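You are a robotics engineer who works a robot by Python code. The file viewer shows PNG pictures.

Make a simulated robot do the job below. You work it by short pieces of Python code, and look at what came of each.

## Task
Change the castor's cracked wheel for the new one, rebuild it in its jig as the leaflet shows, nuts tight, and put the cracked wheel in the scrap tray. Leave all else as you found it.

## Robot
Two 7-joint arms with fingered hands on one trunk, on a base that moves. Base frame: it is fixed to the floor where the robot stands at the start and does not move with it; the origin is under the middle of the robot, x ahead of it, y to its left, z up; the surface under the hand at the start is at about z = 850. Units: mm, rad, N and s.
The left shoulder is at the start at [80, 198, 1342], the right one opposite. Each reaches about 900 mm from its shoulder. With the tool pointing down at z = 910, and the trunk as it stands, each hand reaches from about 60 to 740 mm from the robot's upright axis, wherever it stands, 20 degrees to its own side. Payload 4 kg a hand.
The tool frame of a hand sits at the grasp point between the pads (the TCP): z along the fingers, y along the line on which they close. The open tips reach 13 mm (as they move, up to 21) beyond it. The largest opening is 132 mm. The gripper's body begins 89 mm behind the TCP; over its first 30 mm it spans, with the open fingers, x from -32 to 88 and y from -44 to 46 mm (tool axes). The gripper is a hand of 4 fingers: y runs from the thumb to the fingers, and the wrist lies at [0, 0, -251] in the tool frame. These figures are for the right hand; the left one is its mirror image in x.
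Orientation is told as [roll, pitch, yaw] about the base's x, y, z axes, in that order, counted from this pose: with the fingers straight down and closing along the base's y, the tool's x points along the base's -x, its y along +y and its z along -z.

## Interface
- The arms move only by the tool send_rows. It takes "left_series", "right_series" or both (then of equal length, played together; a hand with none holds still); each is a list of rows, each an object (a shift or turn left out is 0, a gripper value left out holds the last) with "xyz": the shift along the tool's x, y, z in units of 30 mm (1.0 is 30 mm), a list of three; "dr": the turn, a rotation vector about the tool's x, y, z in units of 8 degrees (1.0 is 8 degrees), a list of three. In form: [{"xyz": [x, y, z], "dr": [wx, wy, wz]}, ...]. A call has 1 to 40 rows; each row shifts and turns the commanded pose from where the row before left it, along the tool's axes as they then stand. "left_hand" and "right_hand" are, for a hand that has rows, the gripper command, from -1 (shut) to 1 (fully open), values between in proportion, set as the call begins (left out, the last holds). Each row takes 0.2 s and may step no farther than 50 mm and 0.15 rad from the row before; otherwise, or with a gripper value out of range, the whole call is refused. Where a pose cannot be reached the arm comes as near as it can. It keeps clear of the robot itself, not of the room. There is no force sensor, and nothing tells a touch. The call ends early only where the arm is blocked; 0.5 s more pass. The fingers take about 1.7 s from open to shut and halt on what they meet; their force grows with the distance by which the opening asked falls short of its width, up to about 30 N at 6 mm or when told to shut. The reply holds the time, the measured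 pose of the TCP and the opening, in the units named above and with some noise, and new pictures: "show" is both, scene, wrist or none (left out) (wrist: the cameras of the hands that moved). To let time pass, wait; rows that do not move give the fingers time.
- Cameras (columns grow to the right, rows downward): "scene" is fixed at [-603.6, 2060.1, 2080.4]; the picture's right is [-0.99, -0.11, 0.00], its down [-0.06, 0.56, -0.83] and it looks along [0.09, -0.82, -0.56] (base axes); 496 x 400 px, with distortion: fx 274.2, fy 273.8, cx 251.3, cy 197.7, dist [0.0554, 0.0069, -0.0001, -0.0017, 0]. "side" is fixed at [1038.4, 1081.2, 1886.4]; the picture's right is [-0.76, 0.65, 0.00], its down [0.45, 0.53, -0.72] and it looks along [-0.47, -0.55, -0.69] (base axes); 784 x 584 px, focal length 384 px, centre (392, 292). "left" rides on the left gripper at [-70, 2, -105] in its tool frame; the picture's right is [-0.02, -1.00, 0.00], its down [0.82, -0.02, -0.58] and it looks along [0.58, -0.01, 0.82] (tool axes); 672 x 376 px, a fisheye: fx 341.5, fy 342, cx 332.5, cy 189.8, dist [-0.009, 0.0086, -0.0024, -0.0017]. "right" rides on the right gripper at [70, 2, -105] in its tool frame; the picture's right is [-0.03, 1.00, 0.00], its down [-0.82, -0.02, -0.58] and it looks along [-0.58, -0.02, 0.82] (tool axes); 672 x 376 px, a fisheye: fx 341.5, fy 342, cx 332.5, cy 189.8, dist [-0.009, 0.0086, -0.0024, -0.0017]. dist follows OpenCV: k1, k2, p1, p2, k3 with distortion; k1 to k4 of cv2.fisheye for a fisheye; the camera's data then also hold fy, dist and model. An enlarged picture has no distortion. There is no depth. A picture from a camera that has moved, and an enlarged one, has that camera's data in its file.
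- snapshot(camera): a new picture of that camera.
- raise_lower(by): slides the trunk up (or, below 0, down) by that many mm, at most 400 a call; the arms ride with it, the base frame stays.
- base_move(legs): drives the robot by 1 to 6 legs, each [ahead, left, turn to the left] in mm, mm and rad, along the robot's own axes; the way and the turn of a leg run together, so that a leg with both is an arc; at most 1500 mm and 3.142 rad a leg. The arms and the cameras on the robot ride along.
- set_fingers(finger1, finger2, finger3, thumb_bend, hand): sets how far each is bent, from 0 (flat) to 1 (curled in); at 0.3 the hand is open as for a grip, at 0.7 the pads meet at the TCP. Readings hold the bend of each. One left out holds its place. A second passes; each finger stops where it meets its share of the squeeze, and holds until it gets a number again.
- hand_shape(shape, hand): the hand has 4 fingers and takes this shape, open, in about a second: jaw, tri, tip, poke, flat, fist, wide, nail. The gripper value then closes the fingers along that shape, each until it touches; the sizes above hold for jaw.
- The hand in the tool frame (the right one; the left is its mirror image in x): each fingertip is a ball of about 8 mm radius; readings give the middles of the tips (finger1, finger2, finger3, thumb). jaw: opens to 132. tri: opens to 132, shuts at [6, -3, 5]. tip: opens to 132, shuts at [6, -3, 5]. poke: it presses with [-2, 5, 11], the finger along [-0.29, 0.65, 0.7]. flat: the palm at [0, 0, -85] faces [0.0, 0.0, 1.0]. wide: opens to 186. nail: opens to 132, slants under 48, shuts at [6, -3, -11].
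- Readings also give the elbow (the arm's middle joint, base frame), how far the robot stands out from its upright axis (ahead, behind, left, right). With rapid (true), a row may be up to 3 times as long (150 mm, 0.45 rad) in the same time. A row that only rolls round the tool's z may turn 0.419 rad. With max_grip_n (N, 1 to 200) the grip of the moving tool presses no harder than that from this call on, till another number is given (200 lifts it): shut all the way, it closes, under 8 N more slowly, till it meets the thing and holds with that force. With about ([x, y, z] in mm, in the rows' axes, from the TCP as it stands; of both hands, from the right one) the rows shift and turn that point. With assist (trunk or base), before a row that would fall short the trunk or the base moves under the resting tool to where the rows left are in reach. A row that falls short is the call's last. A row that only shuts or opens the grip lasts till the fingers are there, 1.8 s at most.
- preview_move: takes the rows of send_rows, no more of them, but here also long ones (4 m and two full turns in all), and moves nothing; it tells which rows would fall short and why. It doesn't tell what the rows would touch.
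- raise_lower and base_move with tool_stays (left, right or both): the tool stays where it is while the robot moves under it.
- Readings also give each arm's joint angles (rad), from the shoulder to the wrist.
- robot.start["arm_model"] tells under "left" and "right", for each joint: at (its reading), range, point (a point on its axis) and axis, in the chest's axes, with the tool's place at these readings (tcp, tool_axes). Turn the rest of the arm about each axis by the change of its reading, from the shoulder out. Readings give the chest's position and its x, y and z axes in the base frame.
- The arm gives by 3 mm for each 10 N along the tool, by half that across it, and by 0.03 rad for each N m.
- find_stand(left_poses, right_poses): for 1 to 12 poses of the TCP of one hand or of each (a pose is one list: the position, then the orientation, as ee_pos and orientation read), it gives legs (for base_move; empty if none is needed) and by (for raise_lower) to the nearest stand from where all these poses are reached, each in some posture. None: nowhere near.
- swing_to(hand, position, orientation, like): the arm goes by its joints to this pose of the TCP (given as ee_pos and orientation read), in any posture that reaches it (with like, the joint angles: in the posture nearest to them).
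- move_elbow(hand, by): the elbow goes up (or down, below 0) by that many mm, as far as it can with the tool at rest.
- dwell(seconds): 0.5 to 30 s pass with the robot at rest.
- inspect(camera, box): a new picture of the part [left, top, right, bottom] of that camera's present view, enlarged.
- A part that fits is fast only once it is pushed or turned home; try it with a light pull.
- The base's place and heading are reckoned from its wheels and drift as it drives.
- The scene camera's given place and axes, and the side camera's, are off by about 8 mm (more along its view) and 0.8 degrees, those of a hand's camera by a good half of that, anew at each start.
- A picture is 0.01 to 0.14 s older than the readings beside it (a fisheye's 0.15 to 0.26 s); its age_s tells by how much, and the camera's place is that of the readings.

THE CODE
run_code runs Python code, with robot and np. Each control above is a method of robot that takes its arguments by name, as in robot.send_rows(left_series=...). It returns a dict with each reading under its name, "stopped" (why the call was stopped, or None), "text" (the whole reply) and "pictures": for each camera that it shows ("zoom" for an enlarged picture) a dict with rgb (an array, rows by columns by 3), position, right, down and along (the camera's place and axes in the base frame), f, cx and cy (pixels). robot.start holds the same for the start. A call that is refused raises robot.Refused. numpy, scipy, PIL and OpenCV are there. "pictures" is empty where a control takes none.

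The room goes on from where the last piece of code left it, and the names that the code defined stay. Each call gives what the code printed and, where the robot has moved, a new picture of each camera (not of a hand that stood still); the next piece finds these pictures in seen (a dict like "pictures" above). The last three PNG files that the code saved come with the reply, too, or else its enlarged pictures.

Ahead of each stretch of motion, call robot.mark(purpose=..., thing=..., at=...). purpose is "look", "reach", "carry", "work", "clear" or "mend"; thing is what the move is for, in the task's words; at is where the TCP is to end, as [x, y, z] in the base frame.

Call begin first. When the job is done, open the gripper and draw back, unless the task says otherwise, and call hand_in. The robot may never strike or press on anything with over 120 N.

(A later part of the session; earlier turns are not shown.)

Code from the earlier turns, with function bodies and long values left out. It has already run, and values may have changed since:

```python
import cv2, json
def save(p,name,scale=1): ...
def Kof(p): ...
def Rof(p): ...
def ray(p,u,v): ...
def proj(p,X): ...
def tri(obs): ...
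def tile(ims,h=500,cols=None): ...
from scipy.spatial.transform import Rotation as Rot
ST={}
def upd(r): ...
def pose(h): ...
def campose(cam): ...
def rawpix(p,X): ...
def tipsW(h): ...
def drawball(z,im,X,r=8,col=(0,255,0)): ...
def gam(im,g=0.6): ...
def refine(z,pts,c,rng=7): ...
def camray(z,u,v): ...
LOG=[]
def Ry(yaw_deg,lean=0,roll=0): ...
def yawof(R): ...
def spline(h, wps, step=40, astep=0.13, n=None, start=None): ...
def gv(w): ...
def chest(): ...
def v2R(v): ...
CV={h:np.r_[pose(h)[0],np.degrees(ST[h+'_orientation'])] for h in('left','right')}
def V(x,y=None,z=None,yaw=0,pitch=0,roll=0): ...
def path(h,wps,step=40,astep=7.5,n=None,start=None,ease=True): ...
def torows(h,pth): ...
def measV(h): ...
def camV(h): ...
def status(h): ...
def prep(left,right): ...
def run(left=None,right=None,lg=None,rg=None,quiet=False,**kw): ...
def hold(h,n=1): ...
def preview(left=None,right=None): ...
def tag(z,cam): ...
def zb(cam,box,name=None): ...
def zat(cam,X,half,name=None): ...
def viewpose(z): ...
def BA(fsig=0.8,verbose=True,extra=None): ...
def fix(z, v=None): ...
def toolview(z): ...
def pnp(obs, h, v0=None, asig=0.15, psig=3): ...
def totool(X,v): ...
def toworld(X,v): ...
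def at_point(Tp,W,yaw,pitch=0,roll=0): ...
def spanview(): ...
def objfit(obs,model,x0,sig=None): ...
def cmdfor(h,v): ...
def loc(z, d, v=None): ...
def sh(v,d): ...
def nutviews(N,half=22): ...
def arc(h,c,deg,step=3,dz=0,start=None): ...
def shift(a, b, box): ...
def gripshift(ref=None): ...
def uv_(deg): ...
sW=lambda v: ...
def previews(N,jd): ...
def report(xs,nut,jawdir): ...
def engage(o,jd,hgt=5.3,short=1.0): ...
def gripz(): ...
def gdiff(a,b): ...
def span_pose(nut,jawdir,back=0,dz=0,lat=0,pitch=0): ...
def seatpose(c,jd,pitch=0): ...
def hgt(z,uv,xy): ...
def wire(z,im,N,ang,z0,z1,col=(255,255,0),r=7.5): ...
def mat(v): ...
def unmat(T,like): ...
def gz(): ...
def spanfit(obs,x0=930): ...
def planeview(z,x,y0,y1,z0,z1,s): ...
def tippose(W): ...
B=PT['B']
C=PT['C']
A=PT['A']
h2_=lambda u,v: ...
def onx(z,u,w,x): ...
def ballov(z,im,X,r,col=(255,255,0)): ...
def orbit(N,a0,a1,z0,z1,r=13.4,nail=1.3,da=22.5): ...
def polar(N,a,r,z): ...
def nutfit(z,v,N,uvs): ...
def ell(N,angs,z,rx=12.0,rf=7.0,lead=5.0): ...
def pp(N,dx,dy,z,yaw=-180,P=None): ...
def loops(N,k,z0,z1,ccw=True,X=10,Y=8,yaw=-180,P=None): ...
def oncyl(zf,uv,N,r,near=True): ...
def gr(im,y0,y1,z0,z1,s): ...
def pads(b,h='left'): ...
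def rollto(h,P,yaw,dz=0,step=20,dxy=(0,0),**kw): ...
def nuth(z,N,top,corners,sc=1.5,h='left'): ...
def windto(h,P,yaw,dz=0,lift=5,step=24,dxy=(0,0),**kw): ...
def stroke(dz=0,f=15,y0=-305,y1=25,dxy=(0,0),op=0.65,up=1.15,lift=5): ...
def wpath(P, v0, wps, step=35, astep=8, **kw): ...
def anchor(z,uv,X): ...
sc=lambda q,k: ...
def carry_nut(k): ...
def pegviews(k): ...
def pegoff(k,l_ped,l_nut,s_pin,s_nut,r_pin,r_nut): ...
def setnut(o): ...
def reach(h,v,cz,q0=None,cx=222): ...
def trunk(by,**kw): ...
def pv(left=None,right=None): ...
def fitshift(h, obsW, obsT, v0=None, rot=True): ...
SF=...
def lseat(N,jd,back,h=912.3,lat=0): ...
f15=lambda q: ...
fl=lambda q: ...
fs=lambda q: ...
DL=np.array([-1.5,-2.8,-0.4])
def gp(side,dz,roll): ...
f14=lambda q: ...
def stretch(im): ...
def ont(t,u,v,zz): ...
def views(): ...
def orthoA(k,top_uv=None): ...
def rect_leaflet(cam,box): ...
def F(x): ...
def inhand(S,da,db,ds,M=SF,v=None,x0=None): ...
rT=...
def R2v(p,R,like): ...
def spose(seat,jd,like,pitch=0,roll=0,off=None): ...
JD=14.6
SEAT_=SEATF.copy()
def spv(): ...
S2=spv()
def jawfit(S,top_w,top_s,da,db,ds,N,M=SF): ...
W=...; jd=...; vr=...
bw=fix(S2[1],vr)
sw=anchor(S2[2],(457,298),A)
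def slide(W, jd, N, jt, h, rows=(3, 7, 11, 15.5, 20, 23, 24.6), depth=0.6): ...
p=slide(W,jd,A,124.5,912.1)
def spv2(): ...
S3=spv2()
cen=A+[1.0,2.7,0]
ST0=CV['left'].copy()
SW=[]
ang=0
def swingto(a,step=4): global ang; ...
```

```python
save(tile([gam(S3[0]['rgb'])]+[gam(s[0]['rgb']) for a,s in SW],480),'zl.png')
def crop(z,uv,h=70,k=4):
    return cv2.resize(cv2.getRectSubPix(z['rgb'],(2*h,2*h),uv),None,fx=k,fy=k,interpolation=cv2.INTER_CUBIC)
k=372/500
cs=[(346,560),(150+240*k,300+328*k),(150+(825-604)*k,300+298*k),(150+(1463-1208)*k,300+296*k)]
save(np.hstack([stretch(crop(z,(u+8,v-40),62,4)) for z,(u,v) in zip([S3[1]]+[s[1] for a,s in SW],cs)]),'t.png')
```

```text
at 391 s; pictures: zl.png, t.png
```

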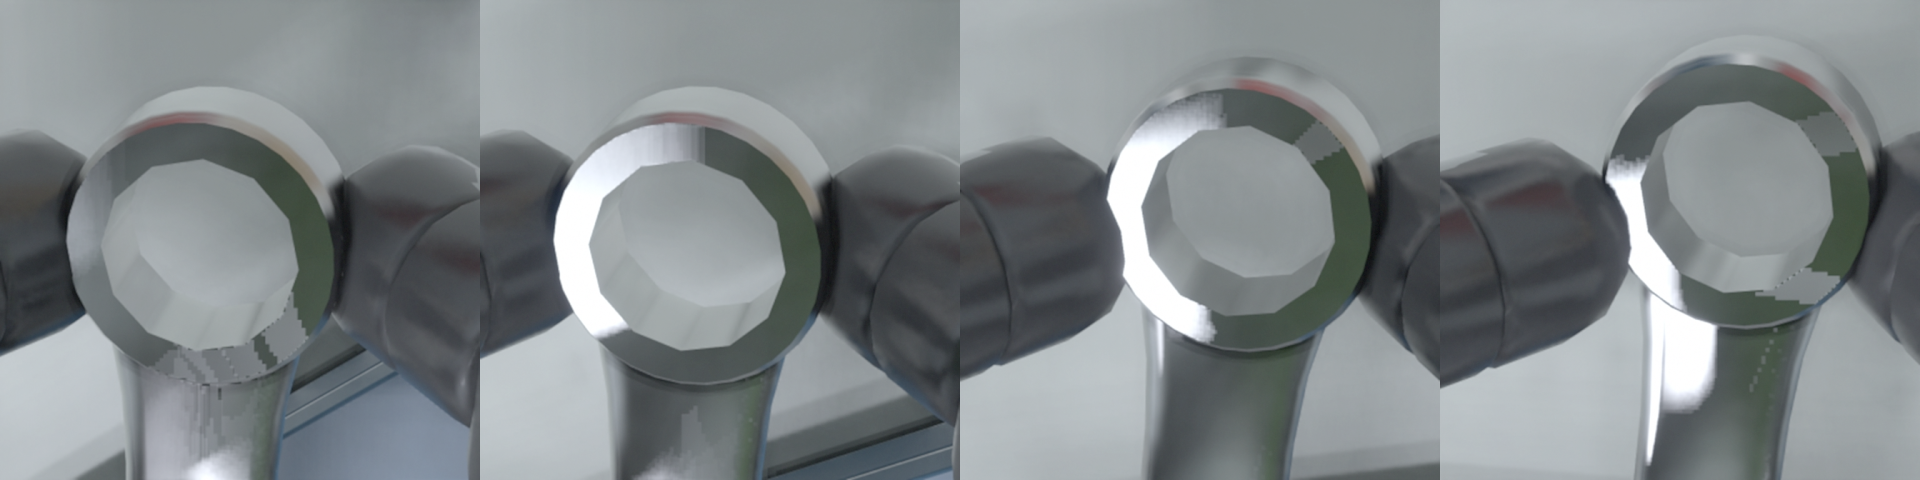

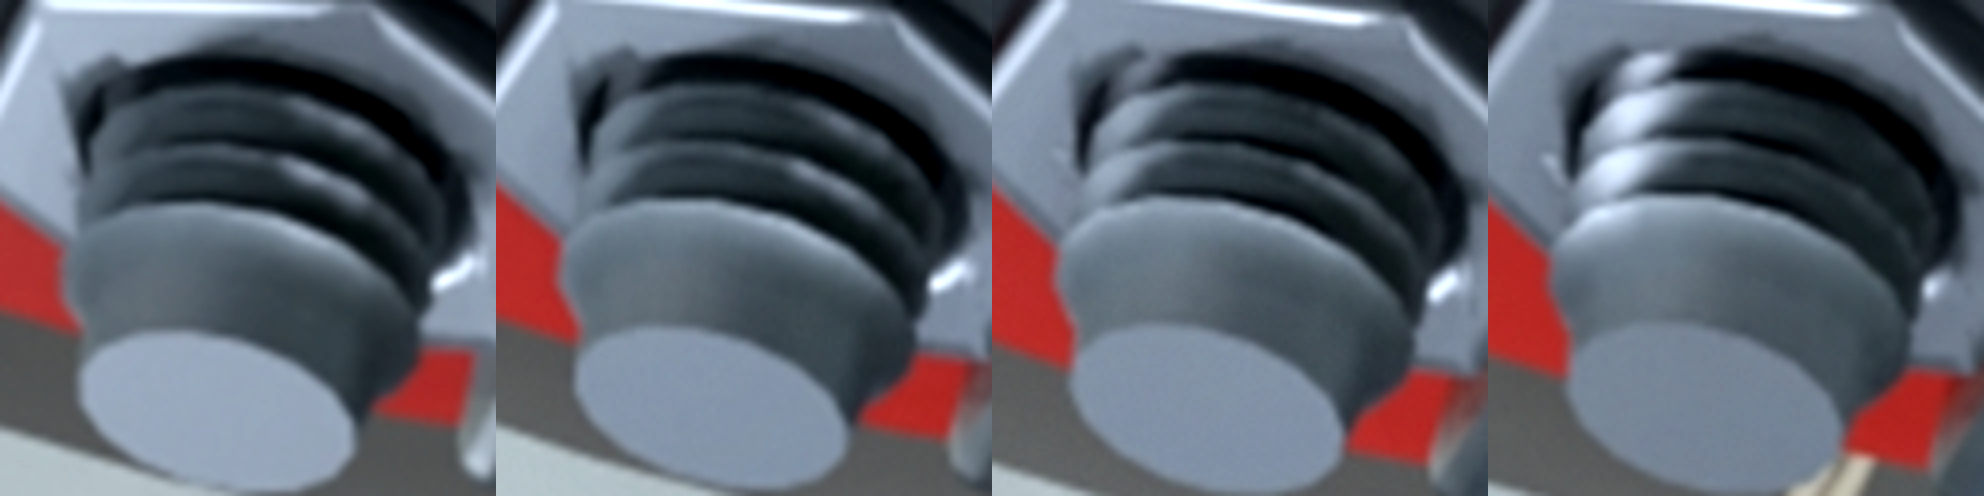

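```python
PG=np.array([0,0,6.]);adj=np.zeros(3)  # outward, dz, roll change
def swpose(t,a):
    v=ST0.copy();W=toworld(PG,v);dr=W[:2]-A[:2];dr/=np.linalg.norm(dr)
    v=at_point(PG,W+np.r_[dr*a[0],a[1]],v[5],v[4],v[3]+a[2])
    return arc('left',cen,t+1e-6,999,start=v)[-1]
def swingto(a,step=4,to=None,hold_=0):
    global ang,adj
    to=adj if to is None else np.array(to,float)
    n=max(1,int(np.ceil(abs(a-ang)/step)))
    p=[swpose(ang+(a-ang)*f,adj+(to-adj)*f) for f in np.arange(1,n+1)/n]
    run(left=p+[p[-1]]*hold_,quiet=True);ang=a;adj=to;m=measV('left');e=m-CV['left'];dr=CV['left'][:2]-cen[:2];dr/=np.linalg.norm(dr)
    e0=e[:2]-DL[:2]
    print(ST['time_s'],'ang',a,'tang',round(e0@[-dr[1],dr[0]],1),'rad',round(e0@dr,1),'dz',e[2].round(1),'rot',e[3:].round(2),ST['left_fingertips'])
    S=spv2();SW.append((a,S));return S
swingto(54,4.5,[3,-1.5,-5],1)
s=SW[-1][1];save(tile([gam(s[0]['rgb']),gam(s[1]['rgb']),gam(s[2]['rgb'][130:460,220:550])],600),'zl.png')
```

```text
392.6 ang 54 tang 1.3 rad -1.1 dz -0.9 rot [0.14 0.16 0.53] [[-17.5, 17.6, 6.9], [18.7, 15.7, 7.3], [17.9, -8.0, 5.4], [-18.1, -12.1, 3.6]]
at 393 s; pictures: scene, left, side, zl.png
```

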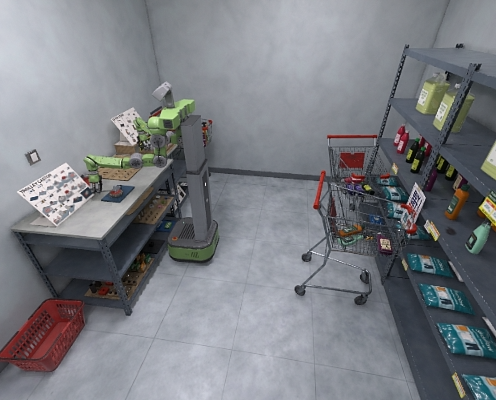

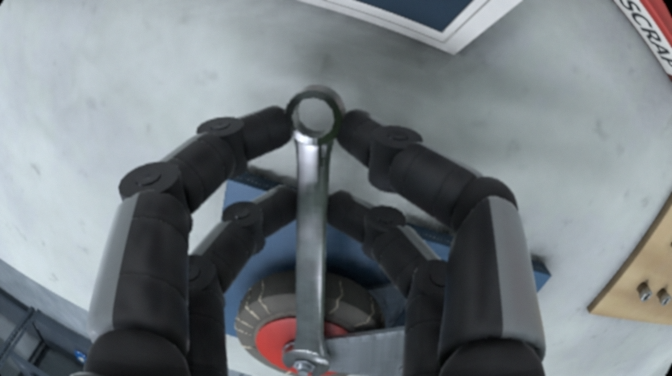

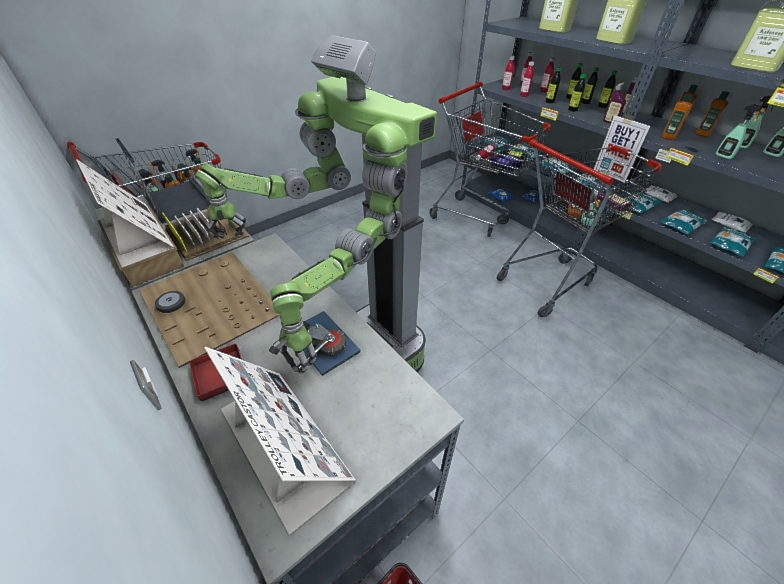

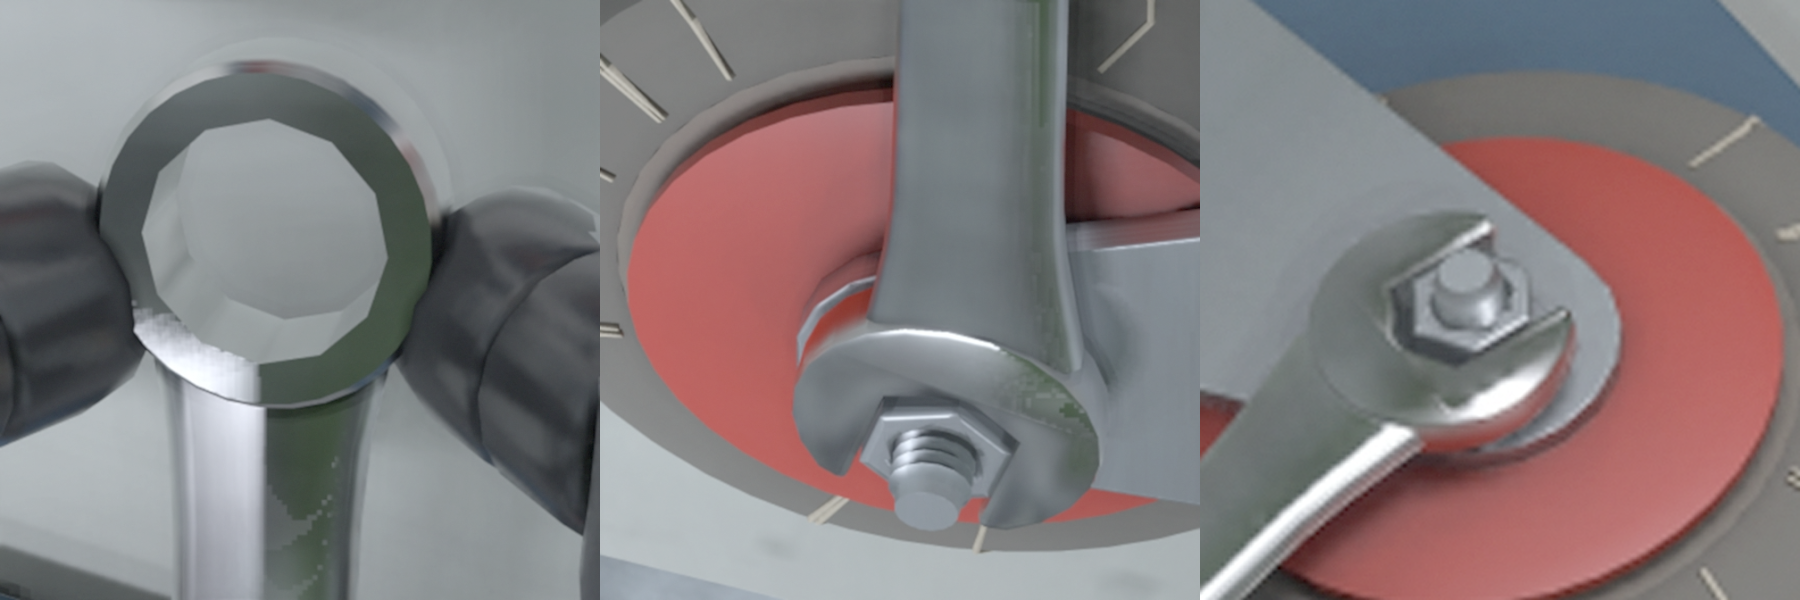

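```python
swingto(84,5,[1.5,-1.5,-7],1)
s=SW[-1][1];save(tile([gam(s[0]['rgb']),gam(s[1]['rgb']),gam(s[2]['rgb'][130:460,220:550])],600),'zl.png')
```

```text
394.4 ang 84 tang -1.0 rad -0.8 dz -1.8 rot [ 0.02 -0.01  0.27] [[-17.3, 14.1, 5.9], [17.6, 15.1, 7.1], [18.0, -9.9, 5.9], [-19.1, -16.2, 5.8]]
at 394 s; pictures: scene, left, side, zl.png
```

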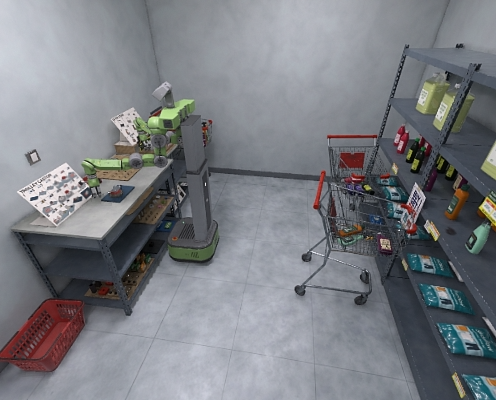

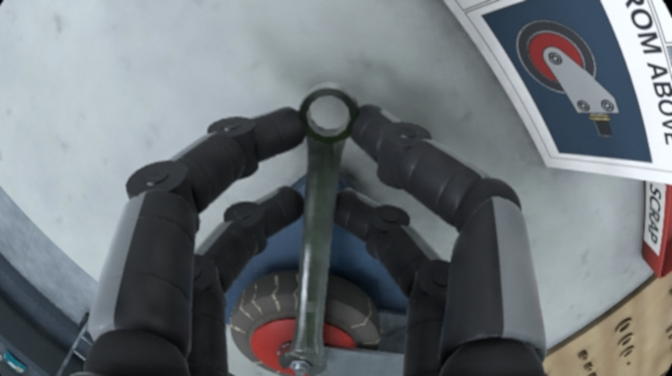

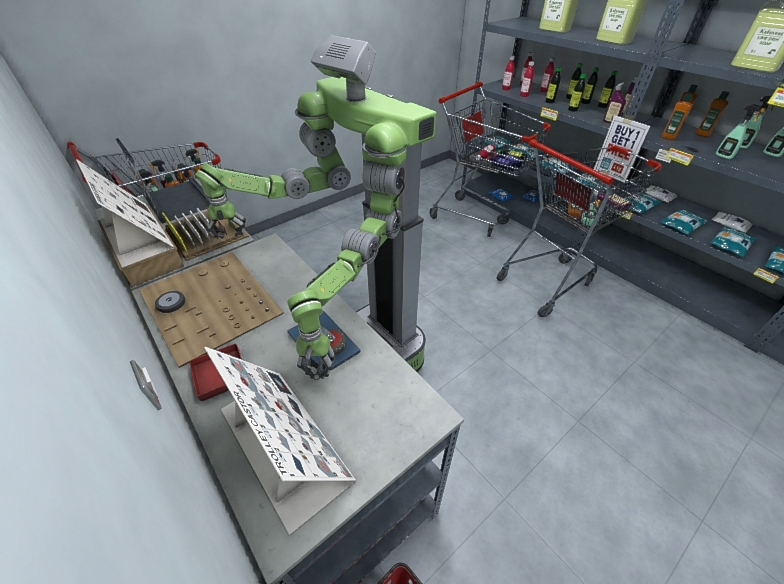

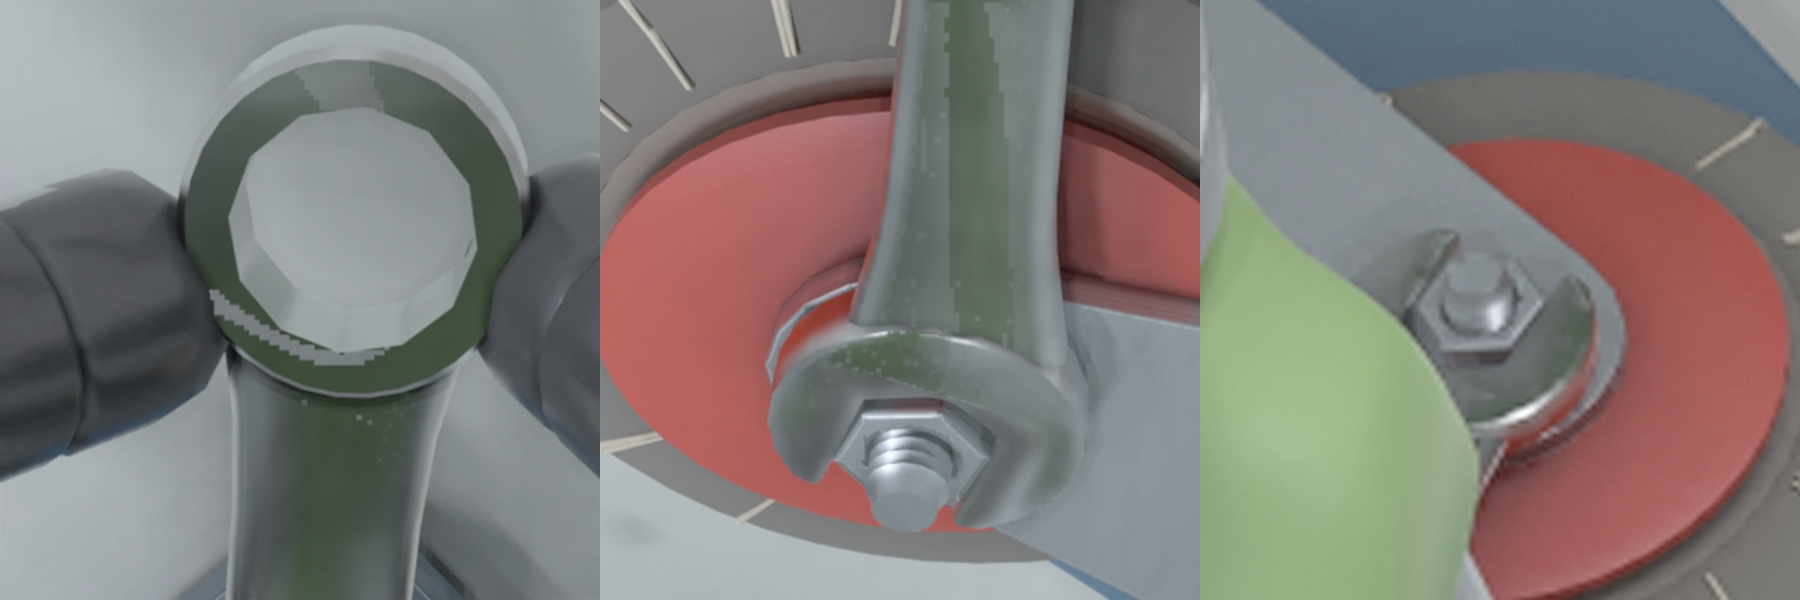

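```python
ims=[];VB=[];ids=set()
for k,v in views():
    if id(v['rgb']) in ids: continue
    ids.add(id(v['rgb']))
    for nm,N in (('B',B),('C',C)):
        try:
            X=np.r_[N[:2],913];d=X-v['position']
            if d@v['along']<=0: continue
            u=proj(v,X);H,W_=v['rgb'].shape[:2];s=v['f']/np.linalg.norm(d)
            if 60<u[0]<W_-60 and 60<u[1]<H-60 and s>7.5: VB.append((nm+':'+k,v,u,s))
        except Exception as e: pass
print([b[0] for b in VB])
for k,v,u,s in VB[:20]:
    h=int(15*s);im=cv2.getRectSubPix(v['rgb'],(2*h,2*h),(float(u[0]),float(u[1])))
    im=cv2.resize(im,(380,380),interpolation=cv2.INTER_CUBIC)[::-1,::-1].copy();im=stretch(im).copy()
    cv2.putText(im,k,(5,20),0,.6,(255,255,0),2);ims.append(im)
while len(ims)%5: ims.append(ims[0]*0)
save(np.vstack([np.hstack(ims[i:i+5]) for i in range(0,len(ims),5)]),'t.png')
for i,t in enumerate(LOG[:75]):
    L=dict(l.split(': ',1) for l in t.split('\n') if ': ' in l)
    print(i,L.get('time_s'),L.get('right_ee_pos'),L.get('right_orientation'),L.get('right_grip_width'),L.get('right_fingertips'))
```

```text
[723.7, 181.1, 915.4] [-0.038, 0.001, 2.054] 17.4 [[17.3, 10.8, 2.9], [-17.5, 11.6, 3.3], [-18.0, -11.8, 2.3], [19.0, -11.5, 3.5]]
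19 52.4 [620.2, 177.9, 916.4] [-0.035, 0.003, 0.746] 17.8 [[18.4, 9.6, 3.0], [-17.5, 11.6, 3.3], [-18.0, -11.9, 3.1], [19.0, -11.5, 3.5]]
20 54.3 [633.2, 198.8, 916.5] [-0.033, 0.002, 0.748] 17.8 [[18.4, 9.6, 3.0], [-17.5, 11.6, 3.3], [-18.0, -11.9, 3.1], [19.0, -11.5, 3.5]]
21 54.7 [638.3, 193.1, 915.2] [-0.031, 0.005, 0.789] 17.8 [[18.4, 9.6, 3.0], [-17.5, 11.6, 3.3], [-18.0, -11.9, 3.1], [19.0, -11.5, 3.5]]
22 55.3 [642.1, 191.8, 915.4] [-0.034, 0.006, 0.85] 17.8 [[18.4, 9.6, 3.0], [-17.5, 11.6, 3.3], [-18.0, -11.9, 3.1], [19.0, -11.5, 3.5]]
23 56.2 [649.5, 184.7, 915.6] [-0.027, 0.005, 0.954] 17.8 [[18.4, 9.6, 3.0], [-17.5, 11.6, 3.3], [-18.0, -11.9, 3.1], [19.0, -11.5, 3.5]]
24 57.2 [669.6, 174.4, 914.9] [-0.037, 0.004, 1.167] 17.8 [[18.4, 9.6, 3.0], [-17.5, 11.6, 3.3], [-18.0, -11.9, 3.1], [19.0, -11.5, 3.5]]
25 59.9 [757.5, 181.8, 915.4] [-0.034, 0.006, 2.052] 17.7 [[18.4, 9.6, 3.0], [-17.5, 11.6, 3.3], [-18.0, -11.9, 3.1], [18.3, -13.8, 3.6]]
26 64.0 [580.1, 247.2, 924.2] [-0.035, 0.081, 0.74] 17.7 [[18.4, 9.6, 3.0], [-17.5, 11.6, 3.3], [-18.0, -11.9, 3.1], [18.3, -13.8, 3.6]]
27 65.8 [594.9, 270.6, 923.2] [-0.035, 0.081, 0.741] 17.6 [[17.4, 11.2, 3.0], [-17.5, 11.6, 3.3], [-18.0, -11.9, 3.1], [19.3, -13.1, 3.3]]
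28 72.1 [634.9, 246.1, 923.3] [-0.028, 0.078, 1.229] 14.2 [[17.8, 8.0, 2.8], [-18.2, 5.3, 0.7], [-18.0, -4.2, -1.4], [19.4, -3.3, -0.4]]
29 76.4 [602.3, 249.9, 900.0] [-0.024, -0.138, 0.954] 26.0 [[17.8, 21.7, 4.9], [-17.7, 20.8, 5.0], [-19.2, -20.8, 4.4], [19.4, -20.9, 5.2]]
30 77.2 [600.2, 252.2, 898.7] [-0.019, -0.14, 0.897] 26.0 [[17.8, 21.7, 4.9], [-17.7, 20.8, 5.0], [-19.2, -20.8, 4.4], [19.4, -20.9, 5.2]]
31 78.5 [600.4, 252.3, 899.1] [-0.019, -0.14, 0.897] 1.5 [[18.0, 8.8, 4.8], [-18.4, 12.2, 5.4], [-17.5, -8.9, 5.8], [19.2, -7.0, 4.9]]
32 80.9 [598.9, 252.4, 899.6] [-0.02, -0.142, 0.898] 23.3 [[17.6, 22.4, 4.7], [-17.9, 15.5, 5.2], [-17.2, -11.6, 4.7], [18.8, -22.7, 5.7]]
33 82.5 [598.4, 255.5, 892.9] [-0.013, -0.214, 0.881] 23.0 [[17.6, 20.5, 4.6], [-17.9, 15.5, 5.2], [-17.9, -10.0, 3.9], [18.8, -22.7, 5.7]]
34 83.5 [598.5, 255.7, 892.4] [-0.013, -0.214, 0.881] 33.1 [[18.2, 24.2, 4.7], [-18.1, 24.6, 6.1], [-17.9, -26.0, 5.8], [18.3, -24.9, 5.9]]
35 84.4 [597.4, 257.8, 890.1] [0.003, -0.254, 0.848] 33.1 [[18.2, 24.2, 4.7], [-18.1, 24.6, 6.1], [-18.0, -24.8, 4.1], [18.3, -24.9, 5.9]]
36 86.5 [597.4, 258.6, 888.5] [0.003, -0.254, 0.848] 3.3 [[17.6, 8.5, 4.4], [-17.6, 3.2, 2.1], [-17.9, -2.7, 2.4], [18.7, -4.2, 2.7]]
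37 90.5 [597.5, 258.5, 895.8] [0.002, -0.258, 0.842] 30.1 [[18.2, 23.6, 5.3], [-18.1, 23.7, 4.8], [-18.2, -22.4, 5.3], [17.5, -22.2, 4.6]]
38 92.2 [608.8, 271.5, 886.2] [-0.049, -0.385, 0.845] 22.9 [[18.3, 19.7, 5.6], [-17.2, 19.1, 4.6], [-17.8, -19.5, 5.7], [18.2, -20.4, 5.3]]
39 93.6 [607.1, 270.9, 889.1] [-0.051, -0.387, 0.848] 0.0 [[18.5, 9.2, 6.6], [-17.5, 10.8, 5.9], [-17.6, -8.1, 6.1], [17.9, -8.0, 5.2]]
40 95.7 [608.2, 271.4, 886.7] [-0.051, -0.388, 0.85] 22.9 [[18.8, 20.9, 6.7], [-17.5, 20.2, 4.7], [-18.7, -20.2, 6.2], [18.7, -19.9, 5.6]]
41 96.8 [607.7, 272.2, 886.5] [-0.051, -0.388, 0.85] 23.6 [[18.8, 20.9, 6.7], [-17.5, 20.2, 4.7], [-17.9, -20.0, 4.9], [18.5, -20.9, 4.8]]
42 98.1 [606.4, 272.6, 888.0] [-0.05, -0.389, 0.847] 3.3 [[17.9, 8.6, 6.5], [-18.2, 8.8, 5.2], [-18.2, -9.9, 4.9], [18.5, -8.8, 5.2]]
43 100.8 [607.6, 273.4, 886.4] [-0.05, -0.385, 0.848] 21.4 [[18.0, 19.5, 4.9], [-17.4, 18.8, 5.1], [-18.2, -19.5, 4.9], [19.3, -18.8, 5.2]]
44 102.5 [606.8, 273.6, 889.2] [-0.05, -0.395, 0.849] 11.4 [[18.3, 9.8, 4.9], [-17.5, 10.4, 4.6], [-17.5, -6.4, 1.1], [17.9, -12.1, 4.3]]
45 103.6 [606.4, 271.8, 889.6] [-0.051, -0.392, 0.848] 7.5 [[18.3, 9.8, 4.9], [-17.5, 10.4, 4.6], [-17.4, -5.5, 2.0], [18.4, -10.8, 4.2]]
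46 105.5 [606.6, 272.3, 886.3] [-0.05, -0.386, 0.847] 23.2 [[17.5, 20.2, 5.1], [-17.9, 19.3, 5.2], [-18.5, -19.8, 5.4], [19.1, -19.0, 4.6]]
47 107.2 [614.9, 280.6, 888.0] [-0.052, -0.389, 0.848] 23.2 [[17.5, 20.2, 5.1], [-17.9, 19.3, 5.2], [-18.5, -19.8, 5.4], [18.5, -20.2, 5.0]]
48 109.5 [614.5, 280.7, 886.5] [-0.048, -0.388, 0.846] 9.9 [[19.4, 14.6, 5.8], [-17.6, 13.1, 5.3], [-18.5, -13.3, 4.9], [19.4, -10.9, 4.2]]
49 114.3 [615.6, 281.1, 886.9] [-0.053, -0.389, 0.845] 10.5 [[18.5, 13.8, 4.1], [-17.6, 13.1, 5.3], [-18.5, -13.3, 4.9], [18.3, -13.4, 5.1]]
50 116.2 [608.7, 272.4, 887.9] [-0.051, -0.387, 0.848] 25.6 [[18.3, 19.2, 4.4], [-18.2, 19.8, 4.9], [-17.7, -18.8, 5.6], [19.5, -23.2, 4.8]]
51 118.0 [583.8, 246.0, 952.6] [-0.02, -0.317, 0.881] 21.3 [[18.3, 19.2, 4.4], [-18.2, 19.8, 4.9], [-17.7, -18.8, 5.6], [18.5, -19.3, 5.1]]
52 121.7 [583.8, 246.4, 952.5] [-0.019, -0.312, 0.88] 24.6 [[17.7, 19.3, -10.8], [-18.4, 21.0, -10.2], [-18.4, -20.7, -11.0], [18.9, -20.8, -10.4]]
53 124.1 [598.4, 261.6, 873.8] [0.026, -0.301, 0.846] 25.3 [[18.3, 20.6, -11.0], [-18.1, 20.8, -10.3], [-18.0, -20.4, -11.6], [18.9, -20.8, -10.4]]
54 125.5 [598.3, 261.5, 875.8] [0.027, -0.305, 0.844] 8.0 [[18.0, 11.1, -11.8], [-18.0, 11.0, -11.7], [-18.5, -12.2, -11.0], [18.6, -12.2, -12.0]]
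55 128.3 [597.4, 71.7, 923.2] [0.007, -0.003, 0.702] 7.1 [[18.0, 11.1, -11.8], [-18.0, 11.0, -11.7], [-18.1, -11.6, -11.1], [18.8, -12.5, -11.0]]
56 133.7 [597.4, 72.0, 923.1] [0.002, -0.001, 0.703] 7.0 [[18.0, 11.1, -11.8], [-18.0, 11.0, -11.7], [-18.1, -11.6, -11.1], [18.8, -12.4, -11.7]]
57 135.4 [597.6, 71.9, 923.1] [0.003, -0.001, 0.703] 6.5 [[17.4, 9.0, -11.1], [-18.0, 11.0, -11.7], [-18.1, -11.6, -11.1], [19.0, -12.3, -11.3]]
58 139.5 [597.6, 71.9, 923.1] [0.003, -0.001, 0.703] 6.5 [[17.4, 9.0, -11.1], [-18.0, 11.0, -11.7], [-18.1, -11.6, -11.1], [19.0, -12.3, -11.3]]
59 143.6 [597.5, 71.8, 923.2] [0.003, -0.001, 0.703] 3.5 [[17.6, 6.7, -12.3], [-18.5, 8.2, -11.8], [-18.1, -9.5, -11.6], [18.9, -11.6, -11.3]]
60 145.1 [597.4, 71.2, 923.8] [0.003, -0.001, 0.703] 0.2 [[17.3, 6.2, -11.5], [-17.8, 6.9, -11.4], [-17.8, -8.3, -10.3], [19.1, -9.1, -10.5]]
61 147.6 [596.6, 71.9, 923.1] [0.002, -0.001, 0.703] 0.2 [[17.6, 3.0, -12.1], [-18.0, 4.7, -12.0], [-17.9, -4.0, -11.8], [19.0, -4.9, -12.4]]
62 148.9 [597.1, 71.5, 922.8] [0.002, -0.001, 0.703] 0.2 [[18.9, 4.2, -10.6], [-18.0, 5.9, -10.9], [-18.6, -4.5, -10.7], [19.2, -6.9, -11.0]]
63 153.6 [597.2, 72.6, 923.2] [0.003, -0.001, 0.703] 0.2 [[18.9, 4.2, -10.6], [-18.0, 5.9, -10.9], [-18.6, -4.5, -10.7], [19.2, -6.9, -11.0]]
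64 159.4 [597.1, 72.4, 923.2] [0.003, -0.001, 0.703] 0.2 [[18.2, 2.2, -12.9], [-18.0, 4.4, -10.4], [-18.2, -3.9, -13.5], [19.1, -5.1, -11.8]]
65 160.3 [597.1, 72.8, 923.3] [0.002, -0.001, 0.703] 0.2 [[18.2, 2.2, -12.9], [-18.0, 4.4, -10.4], [-18.2, -3.9, -13.5], [19.0, -6.2, -12.5]]
66 163.8 [596.9, 72.7, 923.3] [0.002, -0.001, 0.703] 0.2 [[18.2, 2.2, -12.9], [-18.0, 4.4, -10.4], [-18.2, -3.9, -13.5], [19.0, -6.2, -12.5]]
67 168.6 [597.0, 72.7, 923.3] [0.002, -0.001, 0.703] 0.2 [[18.2, 2.2, -12.9], [-18.0, 4.4, -10.4], [-18.2, -3.9, -13.5], [19.0, -6.2, -12.5]]
68 173.7 [596.5, 72.5, 923.5] [0.002, -0.001, 0.703] 0.2 [[18.2, 2.2, -12.9], [-17.7, 4.6, -10.8], [-18.2, -3.9, -13.5], [19.0, -6.2, -12.5]]
69 178.5 [597.0, 72.7, 923.3] [0.002, -0.001, 0.703] 0.2 [[18.2, 2.2, -12.9], [-17.7, 4.6, -10.8], [-17.8, -2.1, -13.1], [19.0, -6.2, -12.5]]
70 183.6 [596.9, 72.2, 923.4] [0.003, -0.001, 0.703] 0.2 [[18.1, 3.4, -11.9], [-17.8, 4.3, -10.6], [-17.5, -2.9, -12.3], [19.3, -5.3, -12.2]]
71 188.6 [596.9, 72.7, 923.3] [0.002, -0.001, 0.703] 0.2 [[18.1, 3.4, -11.9], [-17.8, 4.3, -10.6], [-17.5, -2.9, -12.3], [19.3, -5.3, -12.2]]
72 193.7 [597.0, 72.4, 923.3] [0.002, -0.001, 0.703] 0.2 [[18.1, 3.4, -11.9], [-17.8, 4.3, -10.6], [-17.5, -2.9, -12.3], [19.3, -5.3, -12.2]]
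73 198.4 [597.0, 72.7, 923.3] [0.002, -0.001, 0.703] 0.2 [[18.1, 3.4, -11.9], [-17.8, 4.3, -10.6], [-17.5, -2.9, -12.3], [19.3, -5.3, -12.2]]
74 203.3 [596.9, 72.7, 923.3] [0.002, -0.001, 0.703] 0.2 [[18.1, 3.4, -11.9], [-17.8, 4.3, -10.6], [-17.5, -2.9, -12.3], [19.3, -5.3, -12.2]]
at 394 s; pictures: t.png
```

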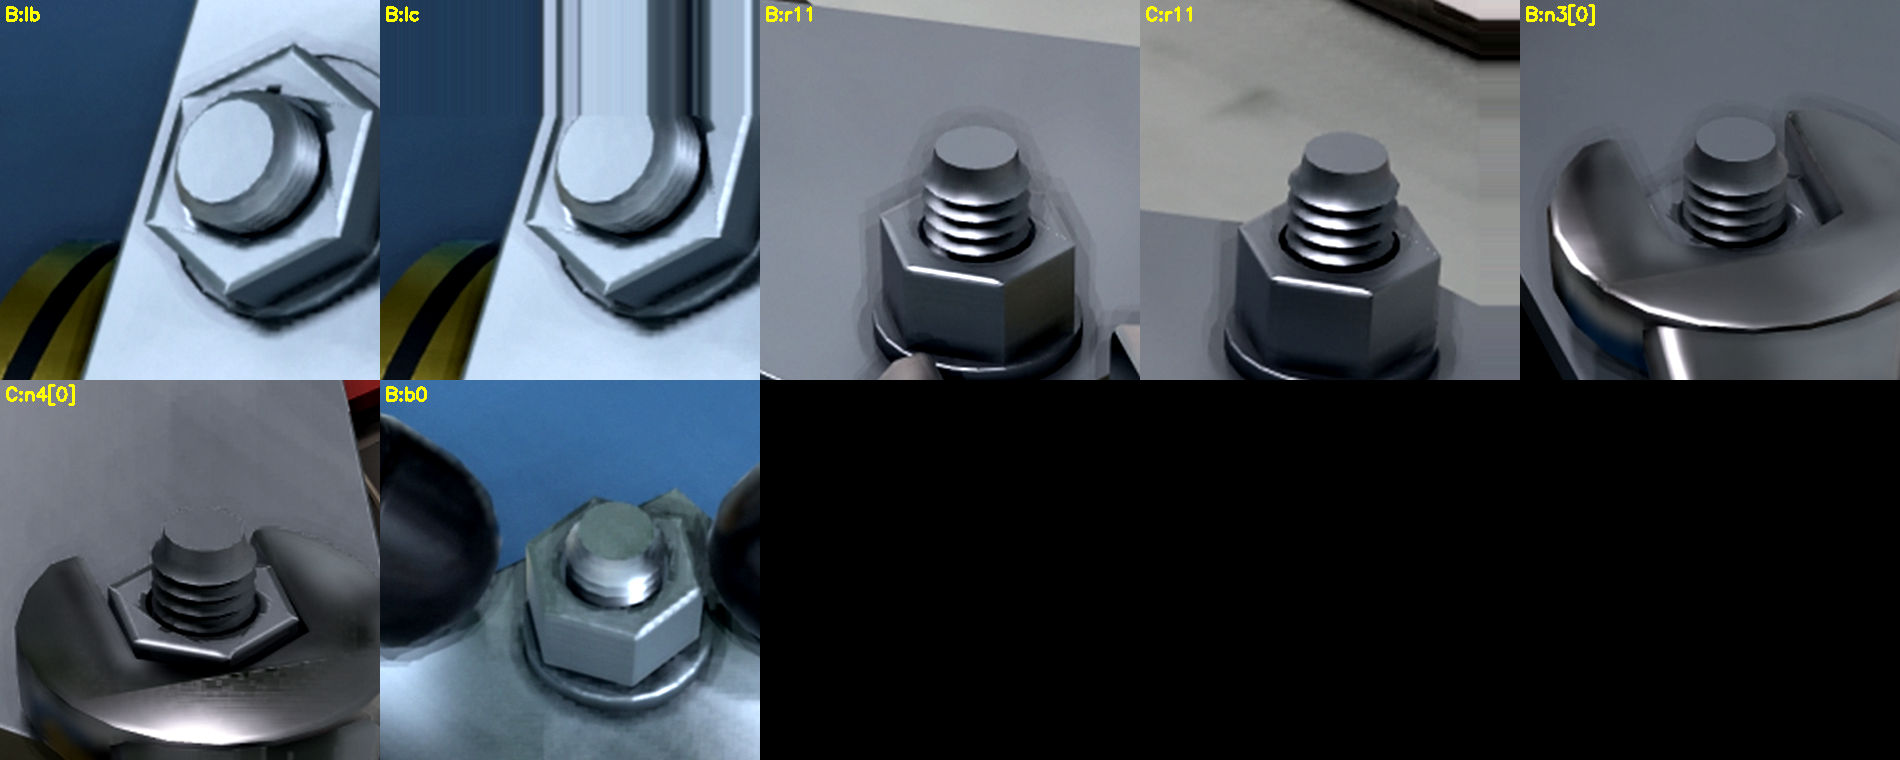

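```python
k=672/600
def rect(z,top,name):
    # view of the bolt resampled on an upright plane through its axis, 60 px per mm
    v=z['cv'].copy();zf=fix(z,v);d=ray(zf,*top);o=A-zf['position'];zf['position']=zf['position']+o-d*(o@d)
    n=A-zf['position'];el=np.degrees(np.arctan2(-n[2],np.linalg.norm(n[:2])));n[2]=0;n/=np.linalg.norm(n);e=np.cross(n,[0,0,1.]);s=45
    O=A-4*n-e*5+np.array([0,0,5.5]);M=np.c_[e/s,np.array([0,0,-1/s]),O-zf['position']]
    im=cv2.warpPerspective(z['rgb'],Kof(zf)@Rof(zf)@M,(10*s,14*s),flags=cv2.INTER_CUBIC|cv2.WARP_INVERSE_MAP)
    im=stretch(im).copy()
    for zz in range(-8,1): cv2.line(im,(0,int((5.5-zz)*s)),(25,int((5.5-zz)*s)),(255,255,0),1)
    cv2.putText(im,f'{name} el{el:.1f}',(5,20),0,.6,(255,255,0),2);return im
ims=[rect(S3[1],(346,560),'0'),rect(SW[2][1][1],cs[3],'36'),rect(SW[3][1][1],((927-600)*k,511*k),'54'),rect(SW[4][1][1],((903-600)*k,513*k),'84')]
save(np.hstack(ims),'t.png')
```

```text
at 394 s; pictures: t.png
```

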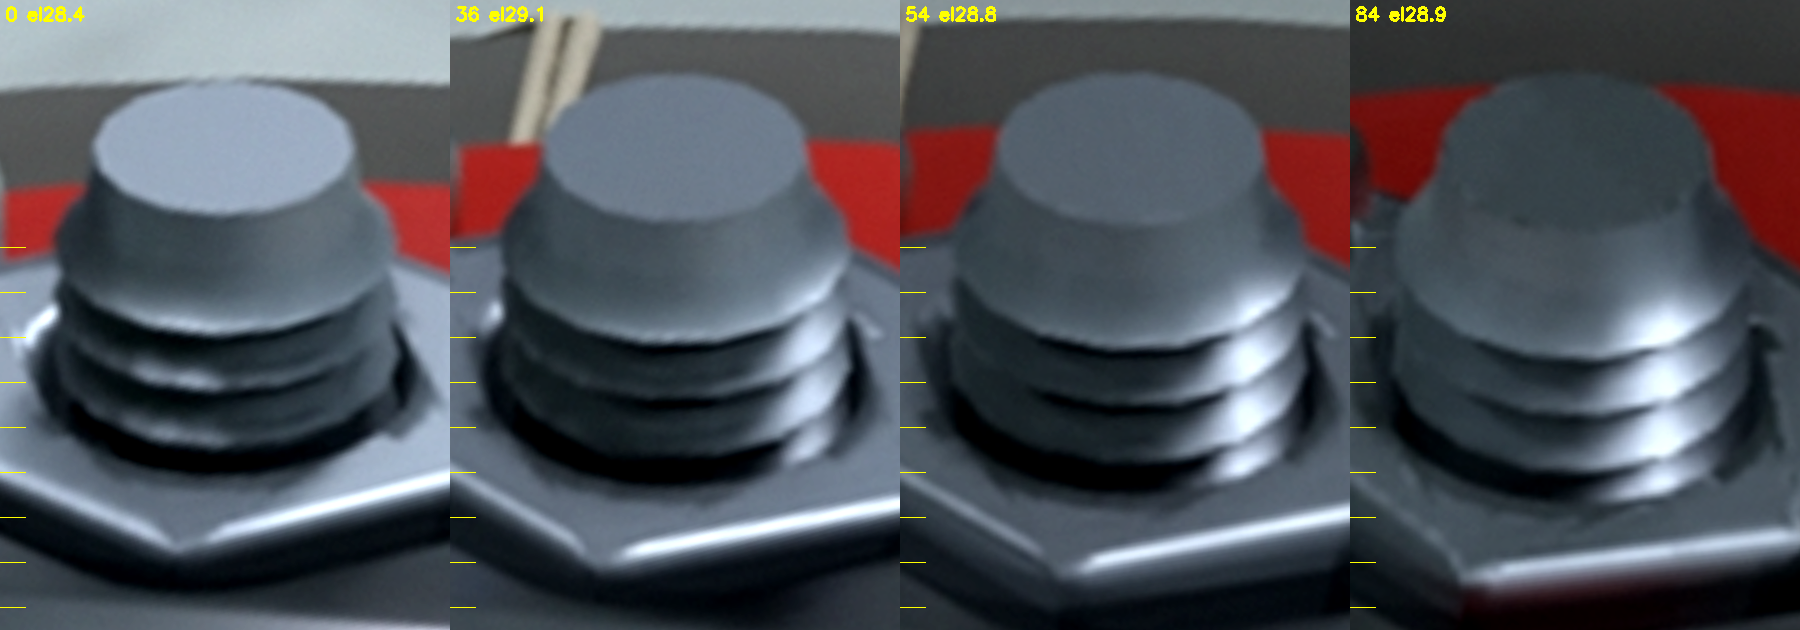

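```python
swingto(48,6,[1.5,-1.5,-7],1)
swingto(27,5,[1.5,-1,-7],1)
save(np.vstack([tile([gam(s[0]['rgb']),gam(s[1]['rgb']),gam(s[2]['rgb'][130:460,220:550])],600) for a,s in SW[-2:]]),'zl.png')
```

```text
396.1 ang 48 tang 0.2 rad -0.6 dz -2.0 rot [-0.21 -0.18  0.52] [[-19.0, 20.3, 6.8], [18.2, 16.4, 8.0], [18.6, -5.0, 4.4], [-17.4, -9.6, 4.0]]
397.8 ang 27 tang -0.2 rad -2.5 dz 0.4 rot [-0.04 -0.07  0.43] [[-18.2, 18.9, 9.0], [18.2, 16.4, 8.0], [17.9, -9.5, 5.5], [-19.3, -13.3, 5.3]]
at 398 s; pictures: scene, left, side, zl.png
```

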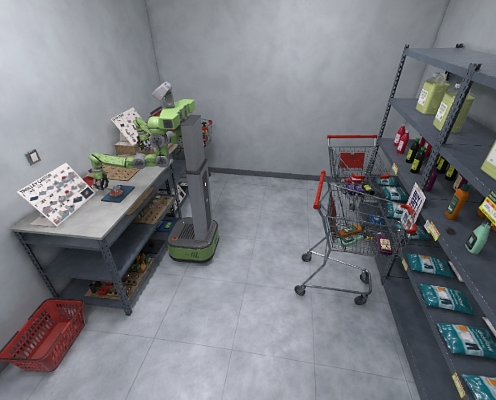

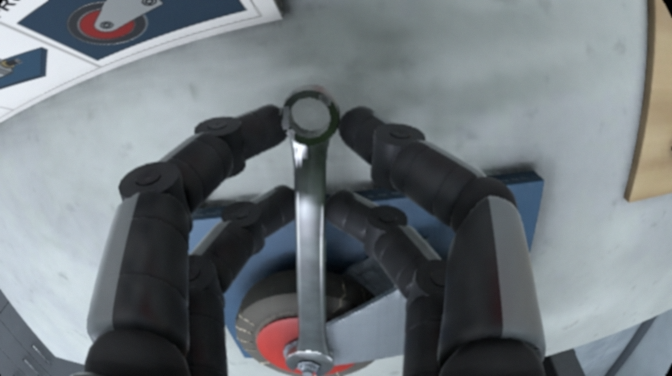

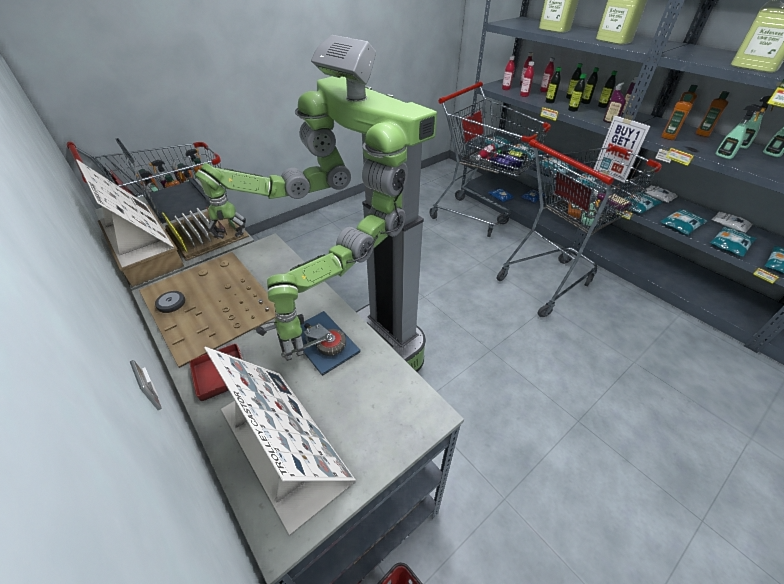

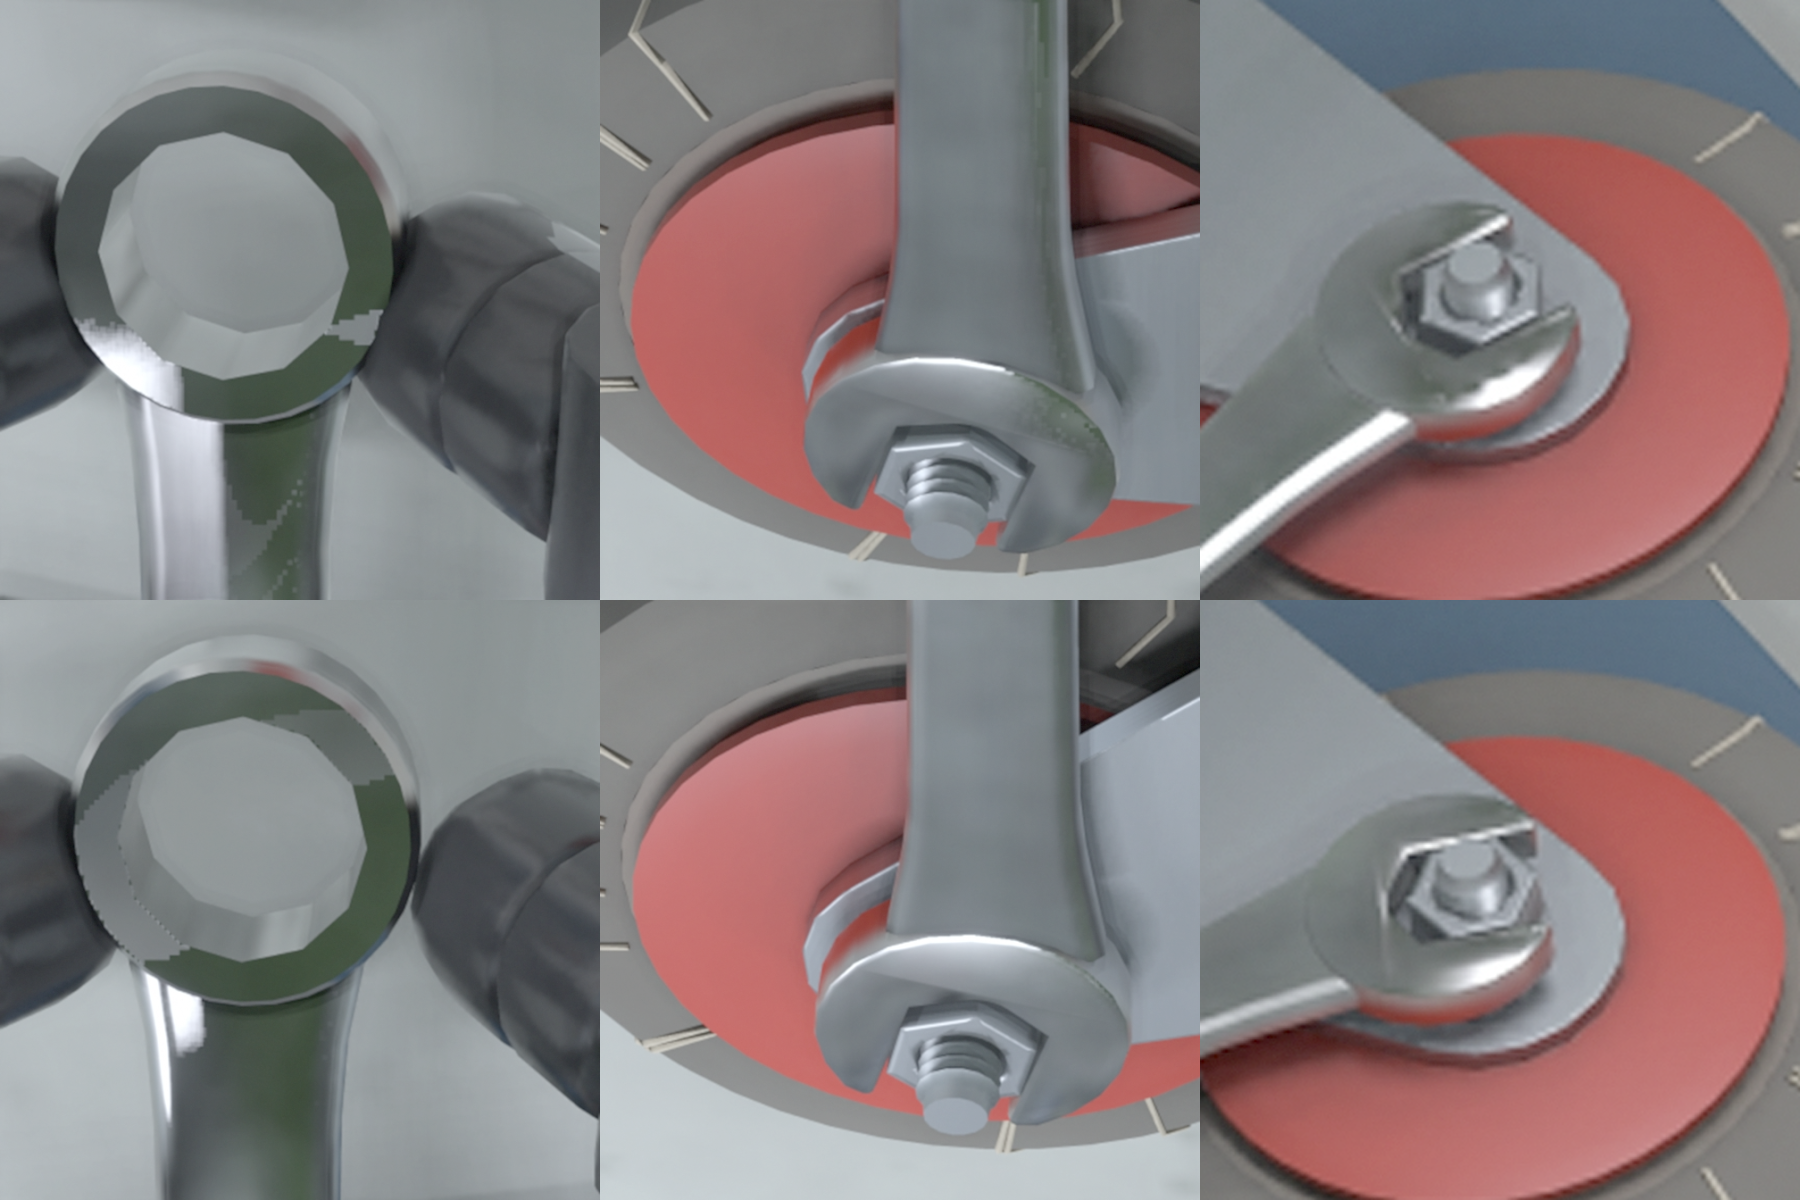

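```python
ims=[rect(SW[4][1][1],((903-600)*k,513*k),'84'),rect(SW[5][1][1],((943-600)*k,540*k),'48'),rect(SW[6][1][1],((955-600)*k,(1116-600)*k),'27')]
z=zb('left',[290,340,326,376]);z['cv']=CV['left'].copy();save(z,'zl.png')
save(np.hstack(ims),'t.png')
```

```text
at 398 s; pictures: zl.png, t.png
```

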